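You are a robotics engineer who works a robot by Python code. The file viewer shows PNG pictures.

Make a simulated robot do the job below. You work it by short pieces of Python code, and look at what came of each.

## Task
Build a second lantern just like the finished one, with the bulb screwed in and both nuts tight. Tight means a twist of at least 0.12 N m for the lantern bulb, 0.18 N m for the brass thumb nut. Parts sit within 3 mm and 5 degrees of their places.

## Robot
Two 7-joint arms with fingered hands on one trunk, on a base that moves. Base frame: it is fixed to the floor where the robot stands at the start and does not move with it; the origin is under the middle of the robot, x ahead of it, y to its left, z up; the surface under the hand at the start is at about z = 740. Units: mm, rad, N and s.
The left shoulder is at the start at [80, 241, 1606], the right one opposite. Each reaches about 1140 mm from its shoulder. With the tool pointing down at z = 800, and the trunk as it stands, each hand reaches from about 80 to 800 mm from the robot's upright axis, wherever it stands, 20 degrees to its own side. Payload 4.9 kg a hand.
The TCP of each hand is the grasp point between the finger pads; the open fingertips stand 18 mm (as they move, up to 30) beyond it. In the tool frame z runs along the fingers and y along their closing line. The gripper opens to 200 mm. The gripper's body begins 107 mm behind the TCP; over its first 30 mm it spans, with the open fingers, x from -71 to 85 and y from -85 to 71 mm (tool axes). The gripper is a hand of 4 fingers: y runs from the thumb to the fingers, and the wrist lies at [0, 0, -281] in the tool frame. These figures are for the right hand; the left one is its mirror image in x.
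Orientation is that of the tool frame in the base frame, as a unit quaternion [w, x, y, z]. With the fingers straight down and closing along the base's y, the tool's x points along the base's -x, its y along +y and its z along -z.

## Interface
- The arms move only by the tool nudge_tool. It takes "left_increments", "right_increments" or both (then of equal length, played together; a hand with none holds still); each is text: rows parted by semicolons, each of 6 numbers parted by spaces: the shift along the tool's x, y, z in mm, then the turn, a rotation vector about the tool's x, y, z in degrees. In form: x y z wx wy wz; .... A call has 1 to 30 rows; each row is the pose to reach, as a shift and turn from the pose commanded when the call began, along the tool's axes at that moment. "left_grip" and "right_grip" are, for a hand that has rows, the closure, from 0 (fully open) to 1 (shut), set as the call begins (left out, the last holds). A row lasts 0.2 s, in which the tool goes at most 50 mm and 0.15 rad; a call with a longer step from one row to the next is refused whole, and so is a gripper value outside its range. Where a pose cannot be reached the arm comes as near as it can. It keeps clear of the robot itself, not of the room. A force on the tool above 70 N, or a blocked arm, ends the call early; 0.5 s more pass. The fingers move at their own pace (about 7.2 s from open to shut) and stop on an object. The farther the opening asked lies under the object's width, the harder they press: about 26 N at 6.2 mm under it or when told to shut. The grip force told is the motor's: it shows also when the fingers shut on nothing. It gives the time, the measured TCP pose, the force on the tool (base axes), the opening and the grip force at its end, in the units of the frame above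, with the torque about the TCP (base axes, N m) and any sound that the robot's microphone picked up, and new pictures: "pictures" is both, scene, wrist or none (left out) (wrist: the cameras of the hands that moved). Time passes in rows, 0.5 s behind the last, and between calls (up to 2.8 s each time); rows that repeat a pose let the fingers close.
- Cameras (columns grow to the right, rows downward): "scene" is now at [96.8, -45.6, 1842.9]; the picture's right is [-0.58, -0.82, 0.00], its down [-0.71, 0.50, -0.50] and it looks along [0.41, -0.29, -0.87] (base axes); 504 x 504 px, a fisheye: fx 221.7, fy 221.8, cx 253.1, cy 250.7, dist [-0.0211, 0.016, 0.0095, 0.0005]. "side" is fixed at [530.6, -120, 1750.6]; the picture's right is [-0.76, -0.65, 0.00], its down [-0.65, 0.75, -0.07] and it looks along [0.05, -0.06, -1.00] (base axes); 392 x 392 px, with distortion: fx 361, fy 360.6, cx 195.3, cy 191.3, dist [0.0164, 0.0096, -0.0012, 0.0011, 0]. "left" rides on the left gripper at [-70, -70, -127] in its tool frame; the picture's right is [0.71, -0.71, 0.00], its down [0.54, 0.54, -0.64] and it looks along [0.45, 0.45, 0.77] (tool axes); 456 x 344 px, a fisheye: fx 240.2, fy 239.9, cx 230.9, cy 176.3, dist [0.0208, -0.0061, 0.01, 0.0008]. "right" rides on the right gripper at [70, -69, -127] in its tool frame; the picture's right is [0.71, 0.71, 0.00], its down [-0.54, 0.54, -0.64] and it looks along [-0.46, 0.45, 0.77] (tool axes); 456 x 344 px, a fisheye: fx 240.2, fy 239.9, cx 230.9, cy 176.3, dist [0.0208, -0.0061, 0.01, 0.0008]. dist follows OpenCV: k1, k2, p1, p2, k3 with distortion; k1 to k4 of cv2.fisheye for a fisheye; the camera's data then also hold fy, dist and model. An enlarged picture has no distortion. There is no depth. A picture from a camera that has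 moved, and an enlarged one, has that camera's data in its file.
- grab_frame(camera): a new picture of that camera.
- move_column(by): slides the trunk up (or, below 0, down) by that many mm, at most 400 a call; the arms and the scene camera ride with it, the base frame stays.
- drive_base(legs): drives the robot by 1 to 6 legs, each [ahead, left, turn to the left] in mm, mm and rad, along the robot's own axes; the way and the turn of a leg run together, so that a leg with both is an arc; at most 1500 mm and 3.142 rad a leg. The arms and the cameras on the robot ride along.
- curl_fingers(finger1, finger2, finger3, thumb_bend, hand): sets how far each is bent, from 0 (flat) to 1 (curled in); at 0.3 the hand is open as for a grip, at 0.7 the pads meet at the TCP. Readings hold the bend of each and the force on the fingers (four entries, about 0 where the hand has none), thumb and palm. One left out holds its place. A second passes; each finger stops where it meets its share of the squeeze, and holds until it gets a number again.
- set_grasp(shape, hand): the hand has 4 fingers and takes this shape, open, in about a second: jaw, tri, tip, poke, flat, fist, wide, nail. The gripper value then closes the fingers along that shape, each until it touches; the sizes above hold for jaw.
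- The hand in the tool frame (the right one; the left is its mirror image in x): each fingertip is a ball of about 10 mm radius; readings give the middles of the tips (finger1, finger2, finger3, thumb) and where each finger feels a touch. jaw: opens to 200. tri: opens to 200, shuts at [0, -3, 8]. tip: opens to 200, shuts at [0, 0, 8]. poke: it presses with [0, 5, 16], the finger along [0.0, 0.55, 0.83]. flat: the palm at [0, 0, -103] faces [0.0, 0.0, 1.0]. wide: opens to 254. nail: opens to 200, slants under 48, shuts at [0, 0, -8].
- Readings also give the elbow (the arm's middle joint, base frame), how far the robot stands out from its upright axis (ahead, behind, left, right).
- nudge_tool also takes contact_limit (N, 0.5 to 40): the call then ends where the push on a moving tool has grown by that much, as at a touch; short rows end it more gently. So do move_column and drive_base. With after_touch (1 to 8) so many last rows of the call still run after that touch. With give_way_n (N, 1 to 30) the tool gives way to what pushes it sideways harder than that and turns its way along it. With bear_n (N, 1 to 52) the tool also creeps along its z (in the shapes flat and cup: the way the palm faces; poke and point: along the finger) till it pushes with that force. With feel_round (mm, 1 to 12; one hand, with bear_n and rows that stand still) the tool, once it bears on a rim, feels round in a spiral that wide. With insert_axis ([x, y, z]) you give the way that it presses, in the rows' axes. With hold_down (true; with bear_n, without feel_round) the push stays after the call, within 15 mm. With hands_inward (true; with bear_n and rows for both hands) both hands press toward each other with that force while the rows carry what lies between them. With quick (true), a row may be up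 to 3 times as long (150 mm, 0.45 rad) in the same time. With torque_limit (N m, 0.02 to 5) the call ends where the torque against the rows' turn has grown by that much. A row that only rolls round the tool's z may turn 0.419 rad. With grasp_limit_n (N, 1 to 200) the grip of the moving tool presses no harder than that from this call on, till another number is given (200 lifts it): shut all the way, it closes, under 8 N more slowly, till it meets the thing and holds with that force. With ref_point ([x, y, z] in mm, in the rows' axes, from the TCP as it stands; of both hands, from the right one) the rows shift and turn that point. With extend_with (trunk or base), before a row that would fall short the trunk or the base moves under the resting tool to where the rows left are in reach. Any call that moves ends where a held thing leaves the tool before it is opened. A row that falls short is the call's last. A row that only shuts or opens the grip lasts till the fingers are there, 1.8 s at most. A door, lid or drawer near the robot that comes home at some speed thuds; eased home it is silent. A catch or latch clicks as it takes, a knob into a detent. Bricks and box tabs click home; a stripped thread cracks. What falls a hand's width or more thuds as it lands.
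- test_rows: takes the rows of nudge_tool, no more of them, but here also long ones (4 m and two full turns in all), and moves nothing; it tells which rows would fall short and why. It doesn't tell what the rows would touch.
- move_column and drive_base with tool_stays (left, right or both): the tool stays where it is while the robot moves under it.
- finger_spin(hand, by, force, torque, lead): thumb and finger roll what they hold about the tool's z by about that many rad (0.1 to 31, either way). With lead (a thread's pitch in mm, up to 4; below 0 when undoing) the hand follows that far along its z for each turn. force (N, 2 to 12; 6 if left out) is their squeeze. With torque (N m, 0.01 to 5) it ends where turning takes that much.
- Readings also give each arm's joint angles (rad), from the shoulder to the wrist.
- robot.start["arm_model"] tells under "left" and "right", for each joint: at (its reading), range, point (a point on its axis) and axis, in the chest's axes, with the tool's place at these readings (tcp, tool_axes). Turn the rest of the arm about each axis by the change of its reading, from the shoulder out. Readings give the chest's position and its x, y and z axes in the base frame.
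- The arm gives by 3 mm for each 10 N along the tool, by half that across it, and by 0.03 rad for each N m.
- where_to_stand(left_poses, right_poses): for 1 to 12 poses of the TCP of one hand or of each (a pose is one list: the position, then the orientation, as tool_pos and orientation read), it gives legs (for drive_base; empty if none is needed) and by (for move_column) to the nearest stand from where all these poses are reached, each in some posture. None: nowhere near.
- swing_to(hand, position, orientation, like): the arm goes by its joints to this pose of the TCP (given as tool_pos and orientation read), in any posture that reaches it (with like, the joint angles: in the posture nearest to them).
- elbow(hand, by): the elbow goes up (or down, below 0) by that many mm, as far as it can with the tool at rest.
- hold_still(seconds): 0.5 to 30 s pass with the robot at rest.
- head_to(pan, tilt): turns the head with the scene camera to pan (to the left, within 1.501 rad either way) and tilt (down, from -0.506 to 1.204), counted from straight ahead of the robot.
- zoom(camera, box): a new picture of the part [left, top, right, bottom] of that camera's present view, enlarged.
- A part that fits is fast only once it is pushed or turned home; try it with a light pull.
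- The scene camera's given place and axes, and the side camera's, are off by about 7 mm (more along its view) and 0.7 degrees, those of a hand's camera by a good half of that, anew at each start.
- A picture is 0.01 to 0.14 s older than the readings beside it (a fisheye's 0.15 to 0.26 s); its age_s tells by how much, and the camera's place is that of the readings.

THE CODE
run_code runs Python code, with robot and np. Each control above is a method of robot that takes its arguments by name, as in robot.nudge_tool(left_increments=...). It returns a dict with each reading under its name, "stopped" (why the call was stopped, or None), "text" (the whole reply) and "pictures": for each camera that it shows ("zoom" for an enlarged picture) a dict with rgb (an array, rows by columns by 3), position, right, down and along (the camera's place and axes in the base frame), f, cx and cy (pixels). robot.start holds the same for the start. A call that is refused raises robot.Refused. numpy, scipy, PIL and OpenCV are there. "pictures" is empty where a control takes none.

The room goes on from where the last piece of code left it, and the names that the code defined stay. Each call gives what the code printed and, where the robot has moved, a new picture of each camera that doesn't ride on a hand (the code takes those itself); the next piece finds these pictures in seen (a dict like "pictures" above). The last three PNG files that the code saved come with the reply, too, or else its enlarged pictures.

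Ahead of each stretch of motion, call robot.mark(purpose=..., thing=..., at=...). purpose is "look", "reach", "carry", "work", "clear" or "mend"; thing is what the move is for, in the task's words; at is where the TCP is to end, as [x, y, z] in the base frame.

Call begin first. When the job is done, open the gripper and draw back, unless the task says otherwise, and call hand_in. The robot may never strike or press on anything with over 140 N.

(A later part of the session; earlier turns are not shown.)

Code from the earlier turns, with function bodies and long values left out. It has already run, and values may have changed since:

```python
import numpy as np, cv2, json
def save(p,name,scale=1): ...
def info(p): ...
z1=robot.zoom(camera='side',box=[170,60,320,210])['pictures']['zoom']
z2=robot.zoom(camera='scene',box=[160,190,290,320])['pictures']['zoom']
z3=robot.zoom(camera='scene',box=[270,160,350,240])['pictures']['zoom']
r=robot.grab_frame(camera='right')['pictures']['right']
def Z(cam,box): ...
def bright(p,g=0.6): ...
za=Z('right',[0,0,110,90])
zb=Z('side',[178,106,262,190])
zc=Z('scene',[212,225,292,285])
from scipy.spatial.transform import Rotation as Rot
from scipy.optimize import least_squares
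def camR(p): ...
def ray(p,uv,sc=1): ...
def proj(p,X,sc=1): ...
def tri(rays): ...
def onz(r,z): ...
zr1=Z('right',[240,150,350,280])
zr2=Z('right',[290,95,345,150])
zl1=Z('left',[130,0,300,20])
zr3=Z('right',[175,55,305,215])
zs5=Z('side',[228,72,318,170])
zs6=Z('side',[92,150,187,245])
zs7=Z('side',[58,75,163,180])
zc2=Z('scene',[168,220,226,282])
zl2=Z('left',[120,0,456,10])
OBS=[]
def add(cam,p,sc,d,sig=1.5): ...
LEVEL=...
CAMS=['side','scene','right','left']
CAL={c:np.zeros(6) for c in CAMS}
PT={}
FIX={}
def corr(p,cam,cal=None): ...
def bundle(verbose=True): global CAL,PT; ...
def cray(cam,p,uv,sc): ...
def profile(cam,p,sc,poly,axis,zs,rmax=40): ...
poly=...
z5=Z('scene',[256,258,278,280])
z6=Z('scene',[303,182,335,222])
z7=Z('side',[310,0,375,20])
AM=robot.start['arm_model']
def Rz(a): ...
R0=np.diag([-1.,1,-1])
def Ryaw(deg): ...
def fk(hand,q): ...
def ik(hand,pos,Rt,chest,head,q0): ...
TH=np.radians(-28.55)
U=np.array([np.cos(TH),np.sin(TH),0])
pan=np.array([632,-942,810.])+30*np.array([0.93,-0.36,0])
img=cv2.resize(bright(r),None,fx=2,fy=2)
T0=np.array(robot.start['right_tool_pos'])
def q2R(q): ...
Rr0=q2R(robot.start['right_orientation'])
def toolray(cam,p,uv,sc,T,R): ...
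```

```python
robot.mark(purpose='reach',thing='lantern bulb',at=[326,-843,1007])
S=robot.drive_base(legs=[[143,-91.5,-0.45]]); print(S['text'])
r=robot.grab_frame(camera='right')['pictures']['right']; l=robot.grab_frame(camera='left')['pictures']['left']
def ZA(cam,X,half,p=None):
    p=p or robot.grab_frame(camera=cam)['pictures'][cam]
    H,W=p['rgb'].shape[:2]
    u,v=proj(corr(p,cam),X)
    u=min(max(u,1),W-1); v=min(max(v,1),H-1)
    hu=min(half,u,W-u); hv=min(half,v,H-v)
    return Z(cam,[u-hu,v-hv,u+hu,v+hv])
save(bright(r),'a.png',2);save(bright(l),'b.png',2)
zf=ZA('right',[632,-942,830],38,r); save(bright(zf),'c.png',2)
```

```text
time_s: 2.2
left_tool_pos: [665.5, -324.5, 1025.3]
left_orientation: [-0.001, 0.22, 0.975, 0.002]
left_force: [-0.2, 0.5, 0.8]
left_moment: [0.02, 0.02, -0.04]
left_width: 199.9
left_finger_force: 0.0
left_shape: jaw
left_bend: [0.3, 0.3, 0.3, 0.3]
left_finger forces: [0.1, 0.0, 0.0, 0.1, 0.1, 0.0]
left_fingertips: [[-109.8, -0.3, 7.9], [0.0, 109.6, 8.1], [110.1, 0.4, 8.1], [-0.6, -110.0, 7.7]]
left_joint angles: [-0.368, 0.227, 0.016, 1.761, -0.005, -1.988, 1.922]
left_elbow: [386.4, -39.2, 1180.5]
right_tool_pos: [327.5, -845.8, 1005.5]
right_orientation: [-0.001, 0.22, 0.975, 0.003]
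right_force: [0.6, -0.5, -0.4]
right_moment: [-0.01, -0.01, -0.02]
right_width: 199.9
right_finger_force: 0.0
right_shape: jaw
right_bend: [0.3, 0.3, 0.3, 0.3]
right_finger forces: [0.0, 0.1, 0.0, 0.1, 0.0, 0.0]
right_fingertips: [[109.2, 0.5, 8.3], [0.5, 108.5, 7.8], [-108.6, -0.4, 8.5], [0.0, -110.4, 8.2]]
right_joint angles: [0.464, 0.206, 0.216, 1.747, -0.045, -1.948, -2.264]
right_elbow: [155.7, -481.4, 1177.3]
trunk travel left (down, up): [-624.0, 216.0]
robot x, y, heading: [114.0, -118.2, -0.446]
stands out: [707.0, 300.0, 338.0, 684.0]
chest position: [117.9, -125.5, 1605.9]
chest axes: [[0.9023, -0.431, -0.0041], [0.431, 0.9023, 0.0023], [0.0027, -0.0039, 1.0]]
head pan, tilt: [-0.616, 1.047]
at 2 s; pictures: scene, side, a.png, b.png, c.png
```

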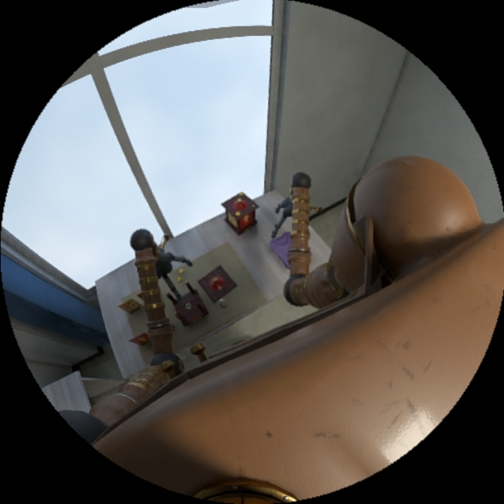

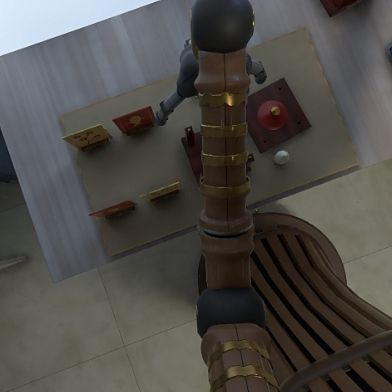

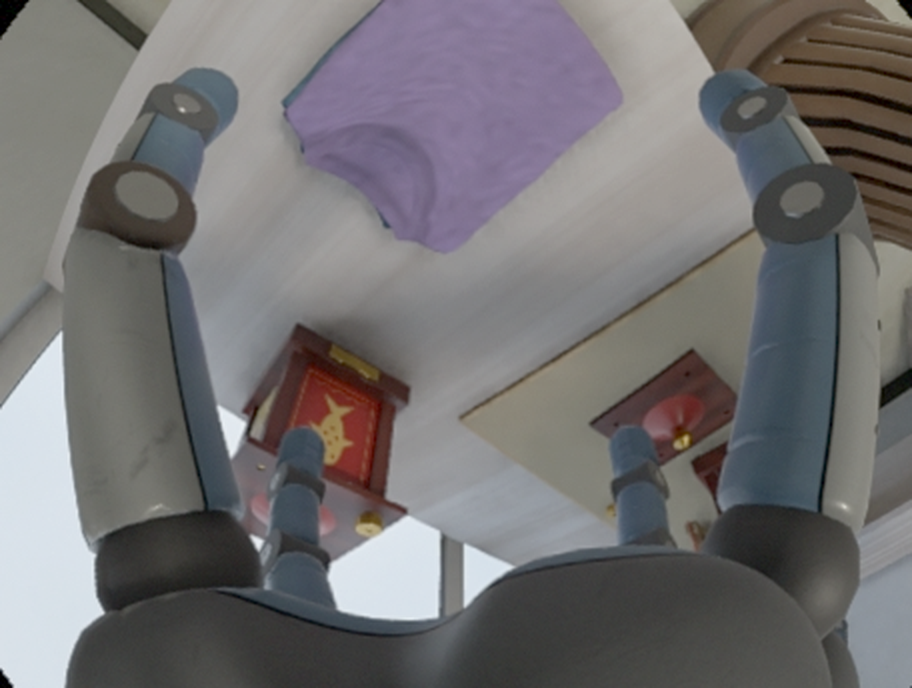

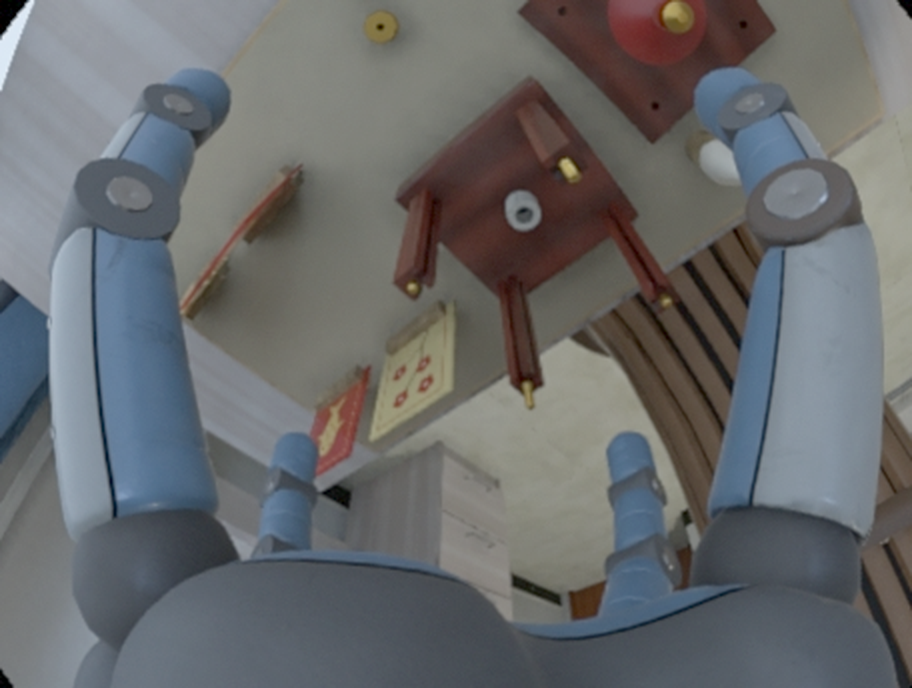

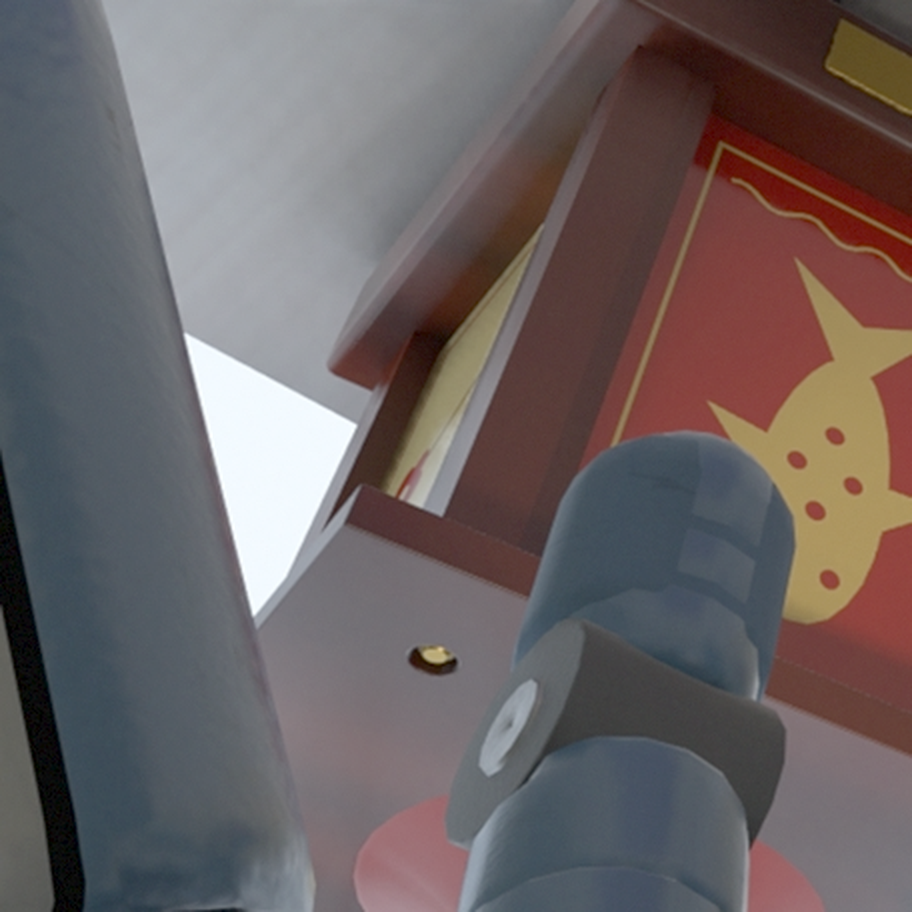

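```python
zl3=Z('left',[190,40,350,210]); save(bright(zl3),'a.png',3)
zl4=Z('left',[150,145,240,240]); save(bright(zl4),'b.png',2.5)
zl5=Z('left',[170,0,400,60]); save(bright(zl5),'c.png',3)
```

```text
at 2 s; pictures: a.png, b.png, c.png
```

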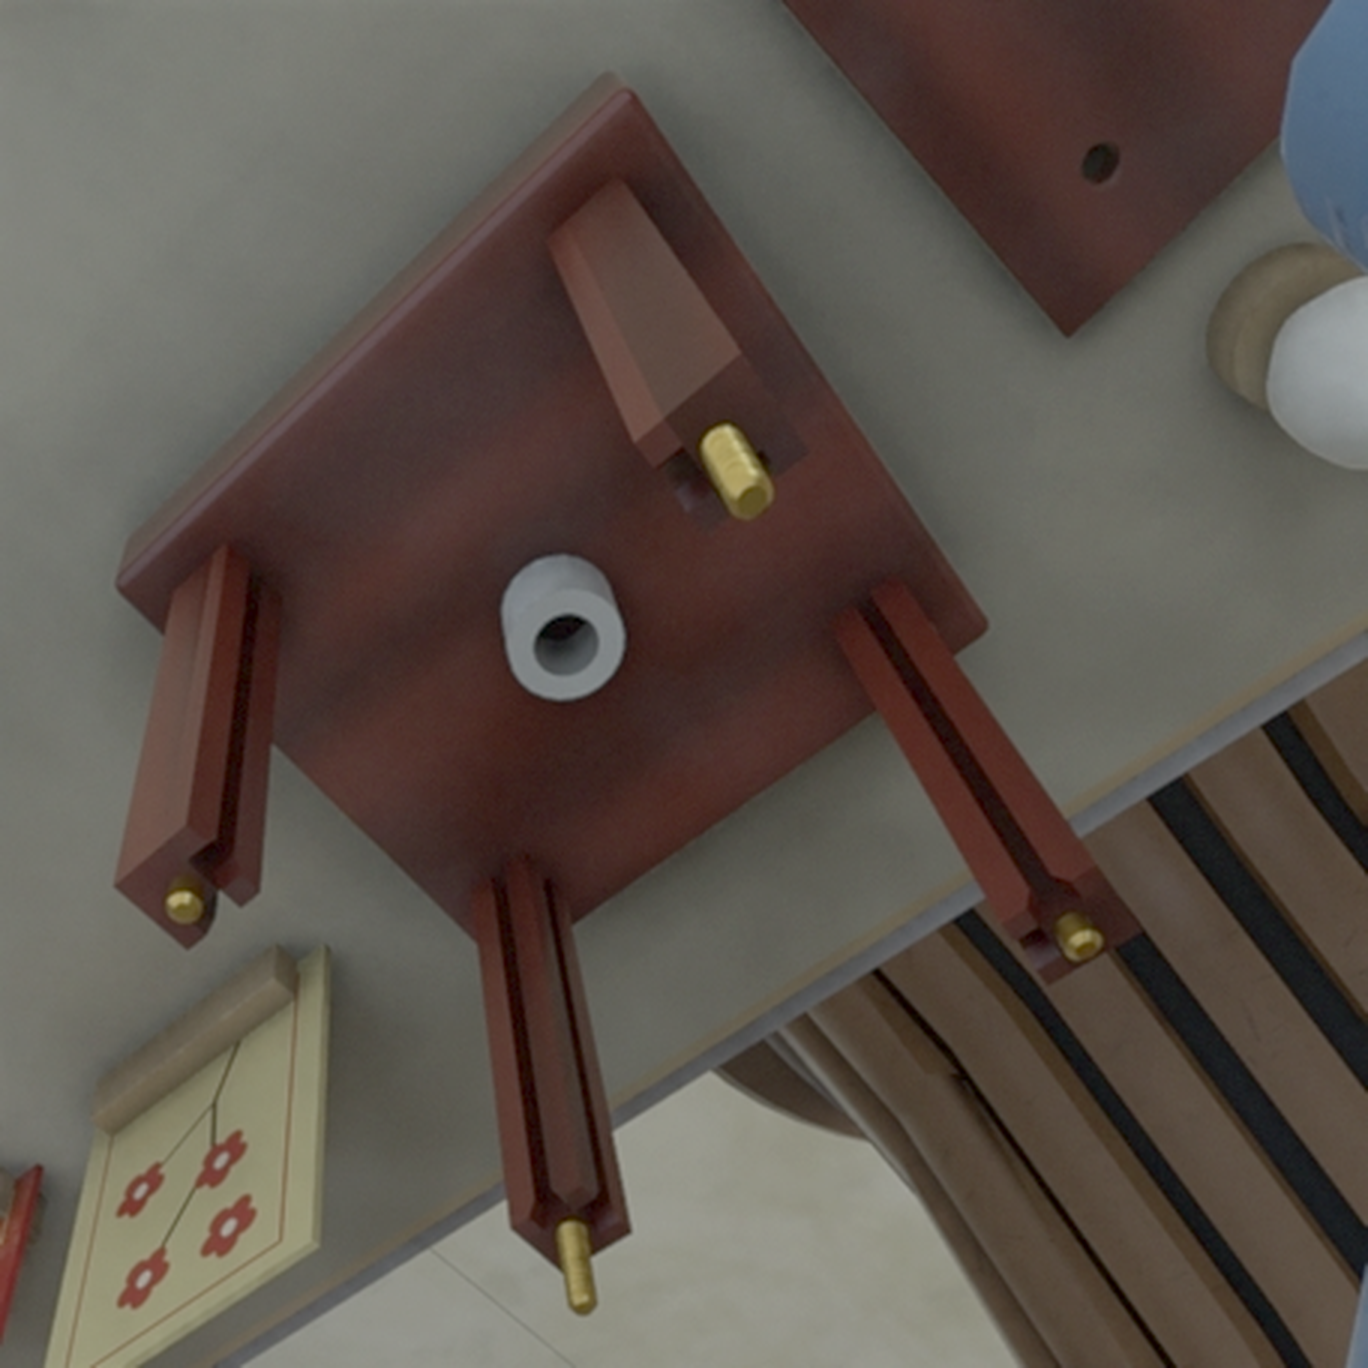

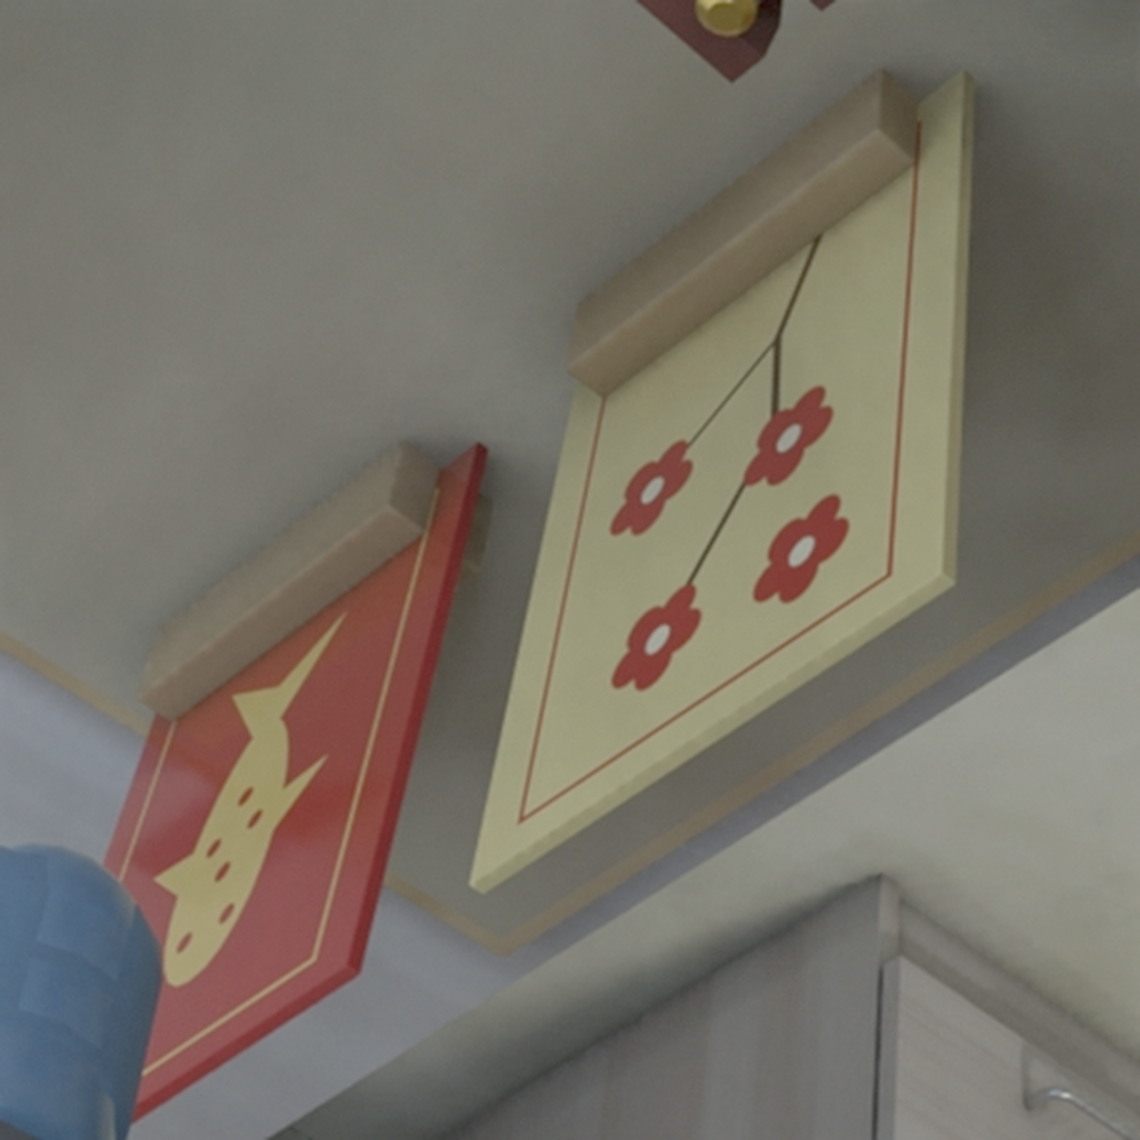

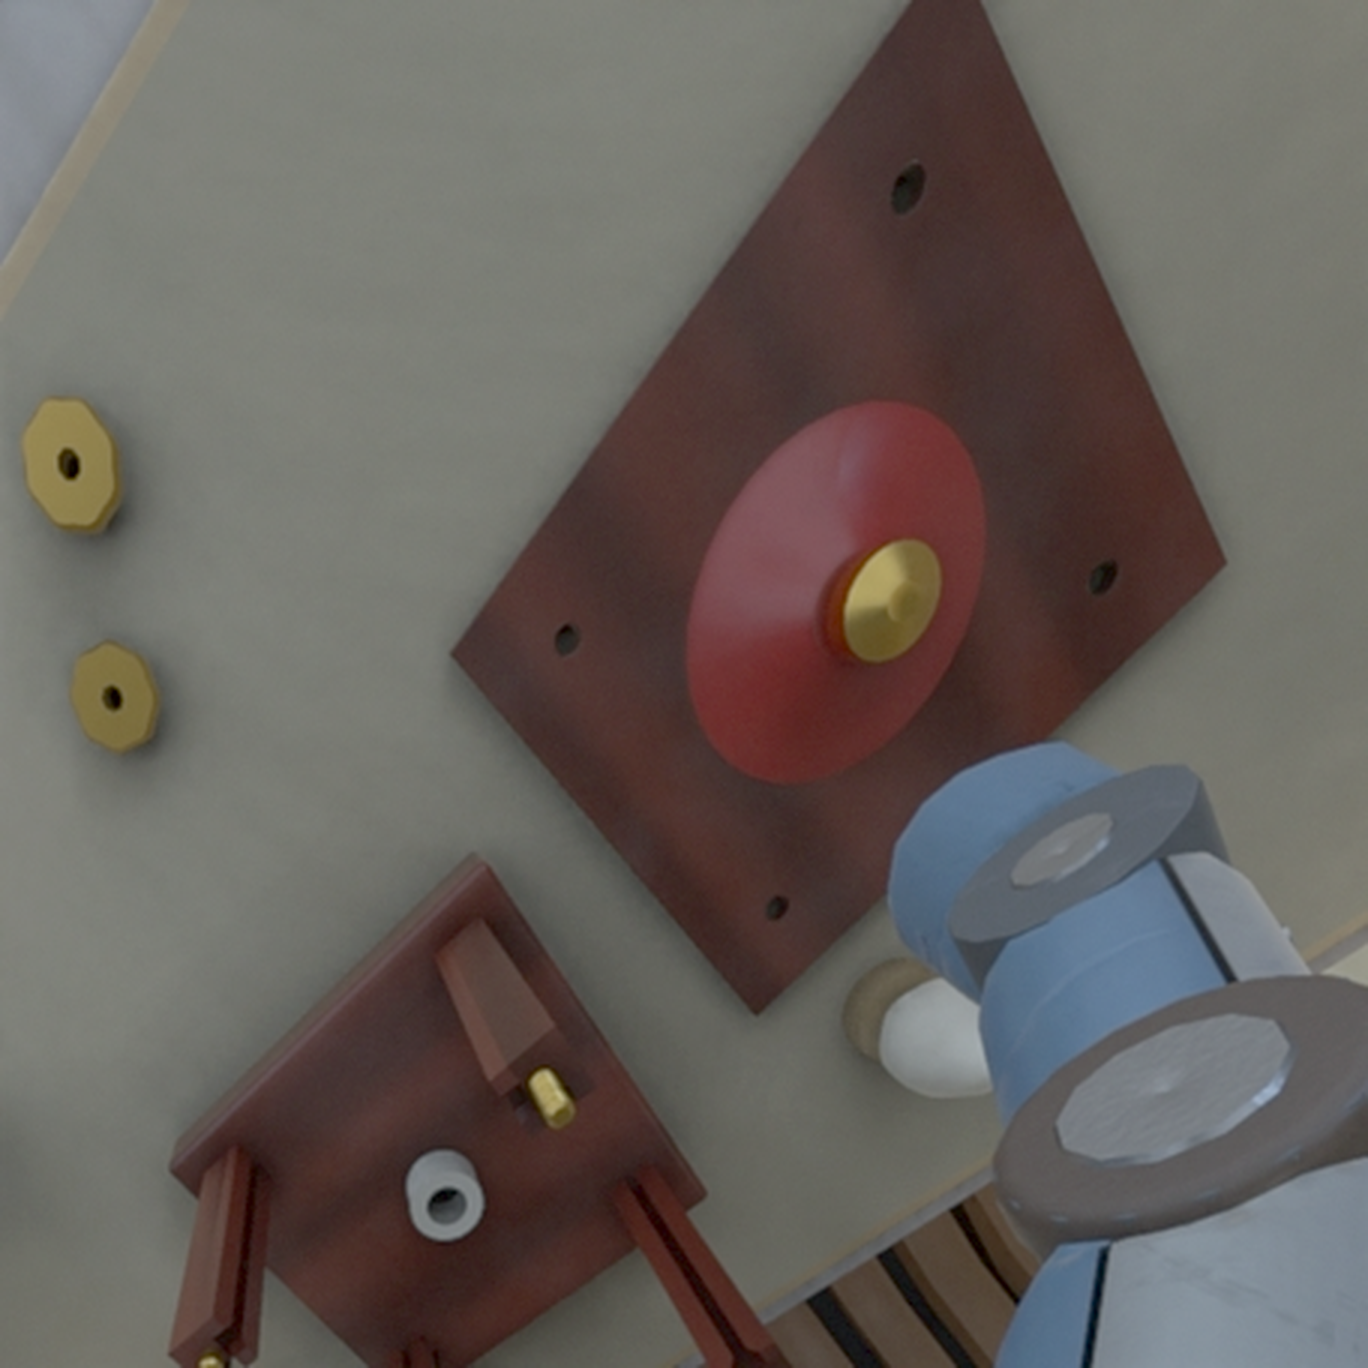

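```python
add('left',zl3,3,{'BR':(753,498),'BL':(183,907),'FR':(1085,946),'FL':(584,1306),'sock':(566,645),'h4':(1101,163),'r4':(1070,338)})
add('left',zl4,2.5,{'P4b':(948,579),'P4a':(475,888),'P3b':(355,969),'mFL':(502,956)},2)
add('left',zl5,3,{'n1':(69,463),'n2':(112,698),'h1':(567,640),'h2':(908,187),'h3':(1103,577),'knob':(901,602),'r1':(450,654),'r3':(1227,562)},2)
bundle()
zc3=Z('scene',[155,260,240,335]); save(bright(zc3),'a.png',2.5)
zr4=Z('right',[290,170,375,250]); save(bright(zr4),'b.png',2.5)
zr5=Z('right',[150,230,215,290]); save(bright(zr5),'c.png',2)
```

```text
cost 23.678875455994906 rms mm 0.31786148769869904 [('scene', 'knob', 0.9)]
side [ 3.39 -0.05  5.64  0.11  0.08 -0.42] [2.12 2.05 2.59 0.12 0.12 0.11]
scene [  5.39   0.64 -22.85   0.44  -0.08  -0.46] [2.7  2.74 2.74 0.13 0.14 0.12]
right [-5.92 -0.22 -1.91 -0.26  0.02  0.05] [1.9  1.58 1.95 0.15 0.16 0.11]
left [ 1.49 -0.25  2.68  0.47  0.18  0.09] [1.94 1.69 2.1  0.12 0.13 0.11]
BL [ 674.63 -269.59  916.9 ] [2.12 1.61 2.14]
BR [ 622.   -366.38  932.34] [1.96 1.51 2.11]
FL [ 577.71 -217.16  932.29] [1.88 1.47 2.12]
FR [ 525.09 -314.07  917.  ] [1.76 1.36 2.14]
P1a [901.33 -56.17 875.17] [2.89 2.13 2.24]
P1b [ 853.7  -144.39  875.17] [2.71 1.99 2.24]
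P2a [ 839.45 -170.82  875.17] [2.66 1.95 2.24]
P2b [ 792.08 -258.56  875.16] [2.49 1.83 2.24]
P3a [724.78  39.69 875.17] [2.45 1.86 2.24]
P3b [677.15 -48.69 875.15] [2.23 1.73 2.24]
P4a [663.06 -75.24 875.17] [2.18 1.69 2.24]
P4b [ 615.41 -163.33  875.22] [2.04 1.57 2.24]
bulb [ 461.73 -399.12  828.34] [1.7  1.35 2.3 ]
f1 [885.32 -81.13 850.22] [3.38 2.1  4.81]
f2 [ 870.47 -109.52  846.85] [3.29 2.05 4.76]
f3 [882.31 -86.37 818.03] [3.4  2.11 4.97]
f4 [ 865.22 -116.38  805.95] [3.3  2.07 4.95]
h1 [ 627.05 -450.83  753.31] [2.16 1.65 2.44]
h2 [ 588.52 -554.23  753.32] [2.08 1.68 2.44]
h3 [ 485.16 -515.6   753.32] [1.84 1.48 2.44]
h4 [ 523.55 -412.29  753.34] [1.9  1.46 2.44]
knob [ 556.22 -482.86  800.32] [1.94 1.53 2.38]
mBL [1004.87  -89.97  744.45] [3.48 2.36 2.91]
mFL [635.01 109.66 744.46] [2.39 2.04 2.9 ]
n1 [ 774.43 -437.    760.06] [2.55 1.88 2.51]
n2 [ 752.64 -391.84  760.07] [2.49 1.84 2.51]
r1 [ 658.37 -435.76  753.27] [2.24 1.69 2.44]
r2 [ 602.82 -585.77  753.34] [2.14 1.76 2.44]
r3 [ 452.98 -529.89  753.31] [1.78 1.46 2.44]
r4 [ 508.65 -380.45  753.29] [1.87 1.43 2.44]
sock [ 599.72 -291.86  799.41] [2.03 1.54 2.34]
at 2 s; pictures: a.png, b.png, c.png
```

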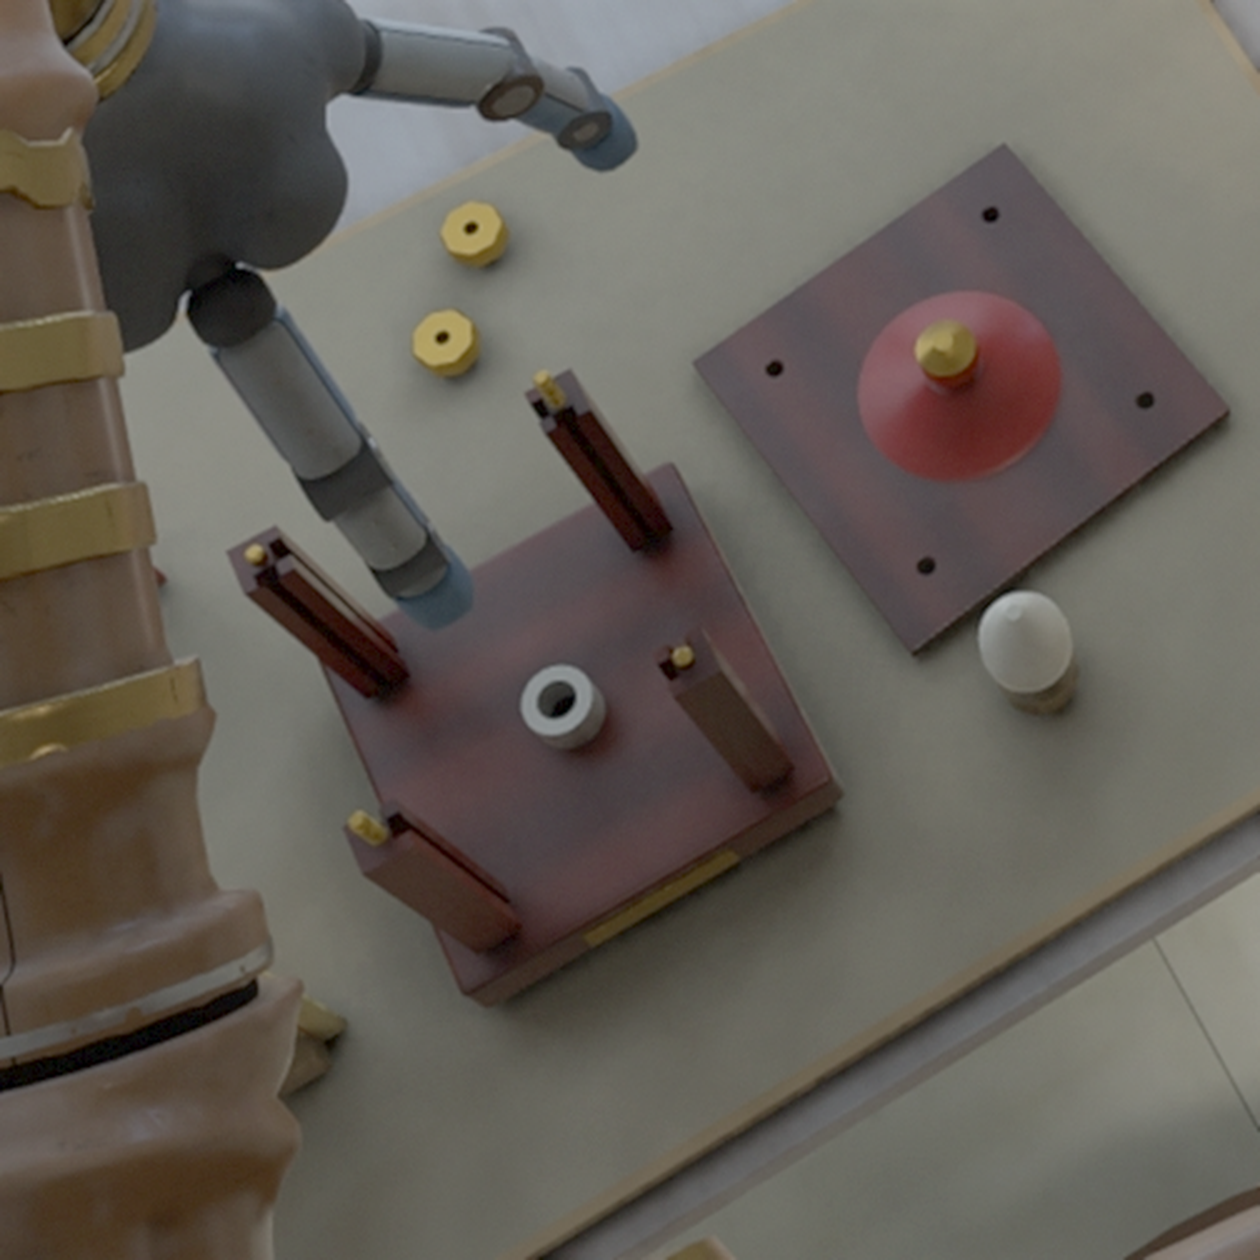

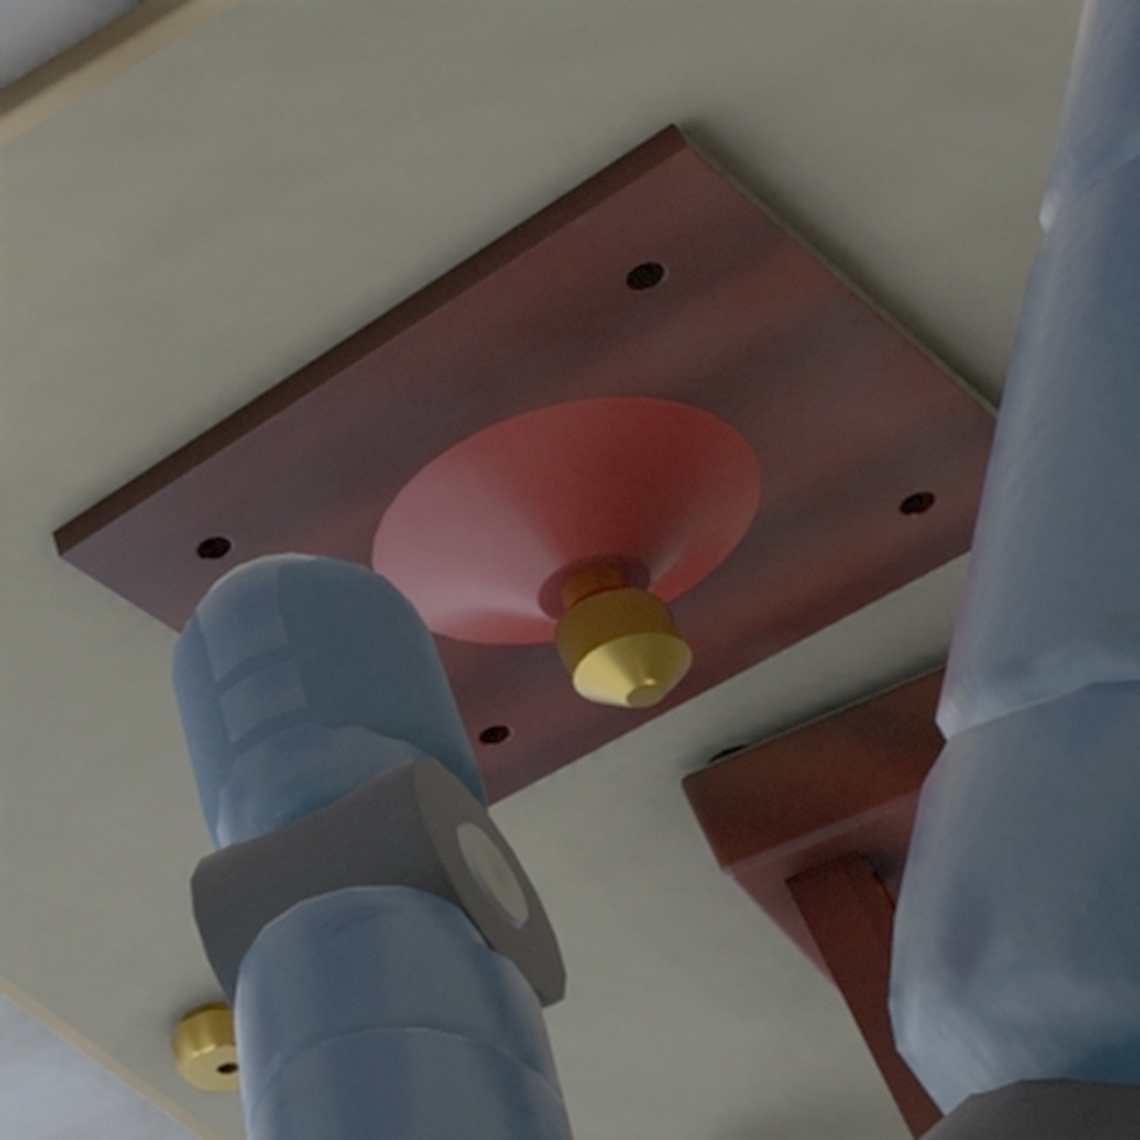

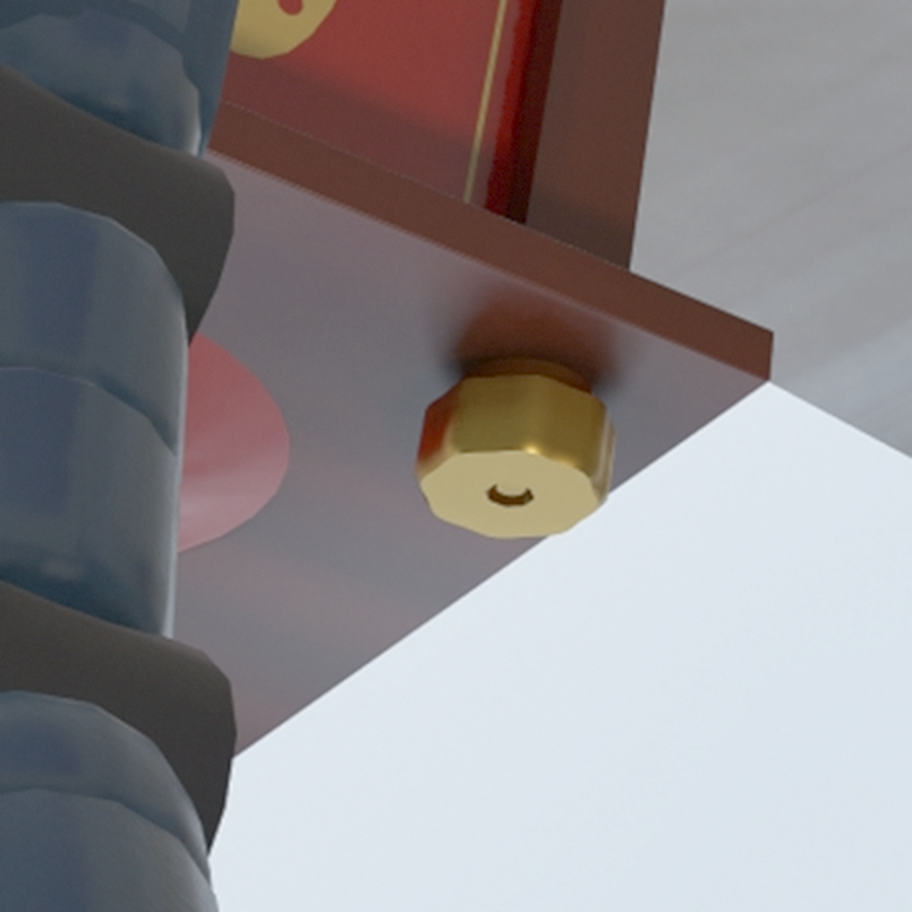

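```python
add('scene',zc3,2.5,{'BL':(254,552),'BR':(542,378),'FR':(681,654),'FL':(358,820),'sock':(556,699),'n1':(470,228),'n2':(442,337),'h1':(774,368),'h2':(991,214),'h3':(1145,400),'h4':(926,566),'bulb':(1014,612),'r1':(693,363),'r2':(1004,143),'r3':(1228,410),'r4':(913,652)})
add('right',zr4,2.5,{'h2':(214,548),'h3':(646,276),'h4':(917,503),'h1':(495,735),'knob':(644,697),'n1':(228,1069),'r2':(60,555),'r3':(688,146)})
bundle(['bulb','sock','BL','BR','FL','FR','P1a','P1b','mFL'])
def pose(h,S_=None):
    S_=S_ or S; return np.array(S_[h+'_tool_pos'],float),q2R(S_[h+'_orientation'])
def yaw_of(R): return np.degrees(np.arctan2(R[1,1],R[0,1]))-90
def rows_txt(h,P,Rs,ref=None):
    T,R=ref or pose(h); out=[]
    for p,Rr in zip(P,Rs):
        d=R.T@(np.array(p)-T); w=np.degrees(Rot.from_matrix(R.T@Rr).as_rotvec())
        out.append(' '.join('%.2f'%x for x in np.r_[d,w]))
    return '; '.join(out)
def ease(n):
    t=np.arange(1,n+1)/n; return 0.5*(3*t**2-2*t**3)+0.5*(t-np.sin(2*np.pi*t)/(2*np.pi)*0.5)
def bez(C,n):
    C=np.array(C,float); from math import comb
    t=np.linspace(0,1,400)[:,None]; m=len(C)-1
    B=sum(comb(m,i)*t**i*(1-t)**(m-i)*C[i] for i in range(m+1))
    s=np.r_[0,np.cumsum(np.linalg.norm(np.diff(B,axis=0),axis=1))]; s=s/max(s[-1],1e-9) if s[-1]>1e-6 else t[:,0]
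    return np.array([[np.interp(e,s,B[:,k]) for k in range(3)] for e in ease(n)])
def path(h,via,Rend,n,rs=(0,1),start=None):
    T,R=start or pose(h); P=bez([T]+list(via),n); w=Rot.from_matrix(R.T@Rend).as_rotvec()
    e=np.clip((ease(n)-rs[0])/(rs[1]-rs[0]),0,1)
    return P,[R@Rot.from_rotvec(w*x).as_matrix() for x in e]
def brief(h,S_=None):
    S_=S_ or S; T,R=pose(h,S_)
    print('t',S_['time_s'],'stopped:',S_['stopped'],'| pos',T,'yaw %.1f'%yaw_of(R),'z-axis',np.round(R[:,2]*1000),'| F',S_[h+'_force'],'M',S_[h+'_moment'],'| w',S_[h+'_width'],'ff',S_[h+'_finger_force'],S_[h+'_finger forces'])
    print('   tips',S_[h+'_fingertips'],'q',S_[h+'_joint angles'],'chest z',S_['chest position'][2])
    std=set(robot.start.keys())
    ex={k:v for k,v in S_.items() if k not in std}
    if ex: print('   extra',ex)
    for ln in S_['text'].split('\n'):
        if ln.split(':')[0] not in S_: print('   >',ln)
P1=(PT['P1a']+PT['P1b'])/2; B=PT['bulb']
robot.mark(purpose='reach',thing='blossom panel',at=[float(P1[0]),float(P1[1]),928.])
S=robot.set_grasp(shape='tip',hand='left'); brief('left')
TL,_=pose('left');TR,_=pose('right')
pl=path('left',[[P1[0]-30,P1[1]-30,1030],[P1[0],P1[1],928]],Ryaw(-118.4),22)
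pr=path('right',[[B[0]-10,B[1]-40,1000],[B[0],B[1],875]],Ryaw(61.5),22)
kw=dict(left_increments=rows_txt('left',*pl),right_increments=rows_txt('right',*pr))
print(robot.test_rows(**kw)['text'])
```

```text
cost 38.55994150101342 rms mm 0.4503854277212827 [('left', 'mFL', 0.9), ('scene', 'mFL', 1.7), ('left', 'mFL', 0.9), ('left', 'r3', 1.3)]
side [ 3.22 -0.09  3.74  0.04 -0.01 -0.4 ] [2.01 1.97 2.41 0.11 0.11 0.11]
scene [  5.2    1.63 -25.77   0.47  -0.15  -0.39] [2.4  2.54 2.25 0.12 0.13 0.11]
right [-2.81 -0.6  -1.03 -0.48 -0.28  0.17] [1.53 1.48 1.88 0.11 0.11 0.09]
left [0.12 0.34 2.63 0.32 0.22 0.08] [1.75 1.63 2.03 0.1  0.12 0.11]
BL [ 675.35 -268.05  917.26] [1.88 1.54 2.07]
BR [ 622.51 -364.96  932.57] [1.74 1.44 2.05]
FL [ 578.14 -215.45  932.61] [1.67 1.39 2.05]
FR [ 525.48 -312.55  917.32] [1.56 1.28 2.07]
P1a [902.37 -54.25 876.02] [2.6  2.06 2.15]
P1b [ 854.56 -142.59  876.02] [2.42 1.92 2.15]
bulb [ 462.09 -397.41  828.68] [1.49 1.23 2.22]
mFL [635.02 111.41 746.12] [2.17 1.97 2.72]
sock [ 600.41 -290.15  799.84] [1.8  1.44 2.24]
t 3.1 stopped: None | pos [ 664.6 -324.4 1027.1] yaw -25.4 z-axis [    0.     2. -1000.] | F [-0.7, -0.6, -0.4] M [0.0, 0.01, 0.0] | w 199.9 ff 0.1 [0.0, 0.0, 0.1, 0.0, 0.1, 0.0]
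   tips [[-139.6, -0.3, -8.3], [0.0, 109.6, 8.1], [140.2, 0.4, -8.5], [-0.6, -110.0, 7.7]] q [-0.368, 0.227, 0.016, 1.763, -0.005, -1.988, 1.922] chest z 1606.9
every row is in reach
left fingertips at the last pose, as now bent (base frame): [[812.0, -220.0, 936.0], [975.0, -149.0, 920.0], [946.0, 26.0, 936.0], [782.0, -44.0, 920.0]]
right fingertips at the last pose, as now bent (base frame): [[410.0, -494.0, 868.0], [367.0, -346.0, 868.0], [514.0, -302.0, 868.0], [559.0, -451.0, 868.0]]
at 3 s; pictures: scene, side
```

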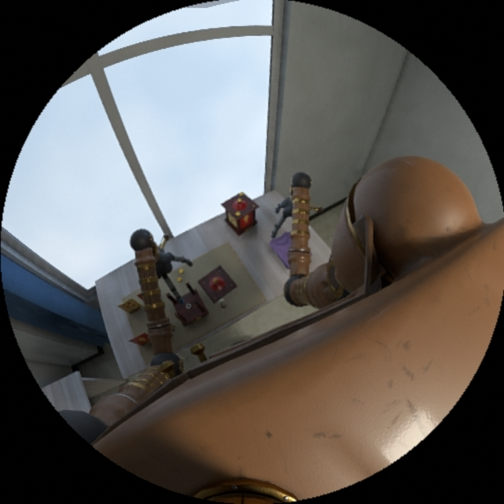

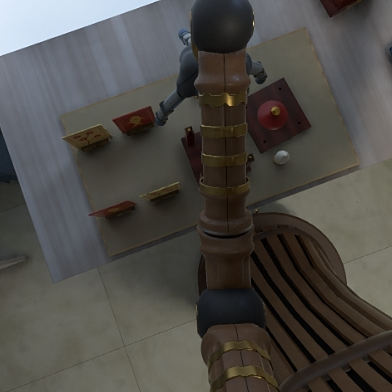

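```python
def Rax(a,deg): return Rot.from_rotvec(np.array(a,float)*np.radians(deg)).as_matrix()
RP1=Rax(U,-8)@Ryaw(-118.4)
pl=path('left',[[P1[0]-30,P1[1]-30,1030],[P1[0],P1[1],925]],RP1,24)
pr=path('right',[[B[0]-15,B[1]-50,1000],[B[0],B[1],875]],Ryaw(61.5),24)
kw=dict(left_increments=rows_txt('left',*pl),right_increments=rows_txt('right',*pr))
t=robot.test_rows(**kw)['text']; print(t)
assert t.startswith('every')
robot.mark(purpose='reach',thing='lantern bulb',at=[float(B[0]),float(B[1]),875.])
S=robot.nudge_tool(**kw,left_grip=0.85,right_grip=0.74); brief('left');brief('right'); print(S['left_bend'],S['right_bend'])
r=robot.grab_frame(camera='right')['pictures']['right']; l=robot.grab_frame(camera='left')['pictures']['left']
save(bright(r),'a.png',2);save(bright(l),'b.png',2)
```

```text
every row is in reach
left fingertips at the last pose, as now bent (base frame): [[813.0, -218.0, 952.0], [975.0, -150.0, 917.0], [945.0, 26.0, 913.0], [781.0, -45.0, 917.0]]
right fingertips at the last pose, as now bent (base frame): [[410.0, -494.0, 868.0], [367.0, -346.0, 868.0], [514.0, -302.0, 868.0], [559.0, -451.0, 868.0]]
t 9.1 stopped: None | pos [878.9 -97.7 924.5] yaw -118.4 z-axis [ -70. -123. -990.] | F [-0.2, -1.1, 0.3] M [0.0, -0.04, 0.0] | w 30.2 ff 0.0 [0.1, 0.0, 0.0, 0.0, 0.0, 0.0]
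   tips [[-146.2, 0.9, -14.1], [0.1, 23.9, 8.2], [146.2, -0.3, -13.7], [-0.4, -25.1, 8.3]] q [0.225, 0.377, 0.023, 1.292, 0.127, -1.709, -0.281] chest z 1606.6
   extra {"left joints allow a turn about the tool's z of": [2.967, -3.491], "right joints allow a turn about the tool's z of": [6.283, -0.175]}
t 9.1 stopped: None | pos [ 460.8 -398.4  877.2] yaw 61.6 z-axis [   -6.    -1. -1000.] | F [0.0, 0.3, -0.8] M [-0.03, 0.01, -0.02] | w 51.1 ff 0.1 [0.1, 0.1, 0.0, 0.0, 0.0, 0.0]
   tips [[35.4, 0.3, 7.7], [0.1, 36.4, 8.2], [-36.8, 0.4, 7.7], [0.7, -36.8, 8.9]] q [-0.084, -0.178, -0.246, 1.847, -0.045, -1.674, -2.768] chest z 1606.6
   extra {"left joints allow a turn about the tool's z of": [2.967, -3.491], "right joints allow a turn about the tool's z of": [6.283, -0.175]}
[0.0, 0.64, 0.0, 0.64] [0.6, 0.6, 0.6, 0.6]
at 9 s; pictures: scene, side, a.png, b.png
```

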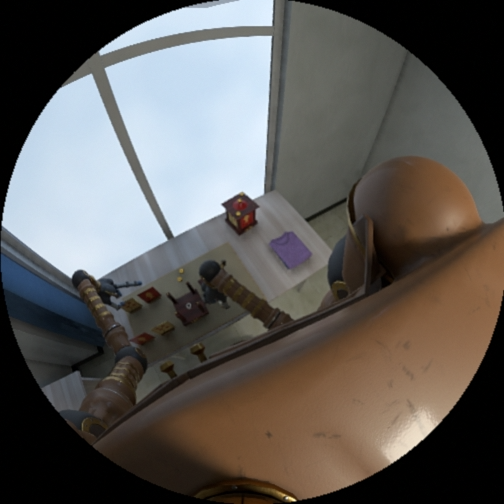

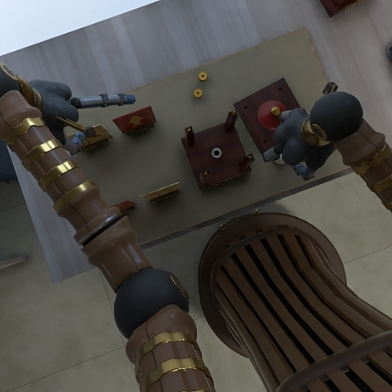

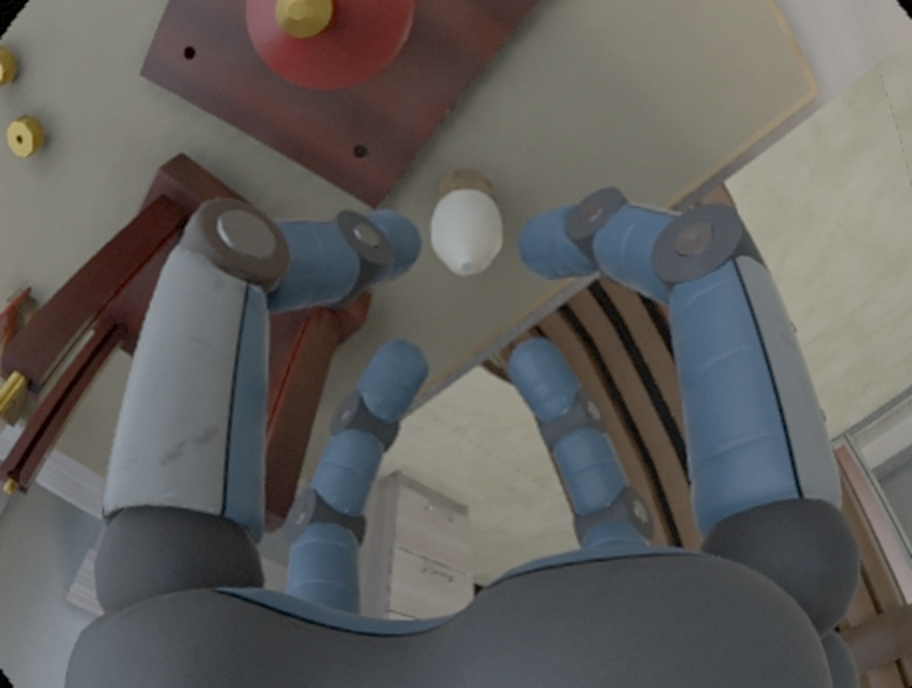

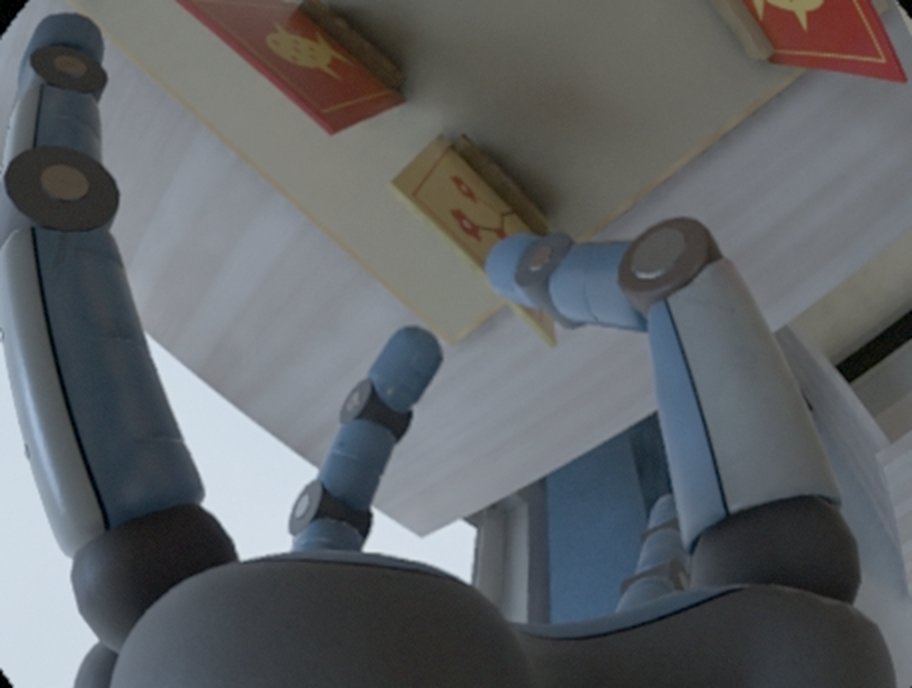

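```python
zr6=Z('right',[160,55,305,200]); save(bright(zr6),'a.png',3)
zr7=Z('right',[0,165,80,265]); save(bright(zr7),'b.png',2)
zl6=Z('left',[150,45,295,190]); save(bright(zl6),'c.png',3)
S_b=S
```

```text
at 9 s; pictures: a.png, b.png, c.png
```

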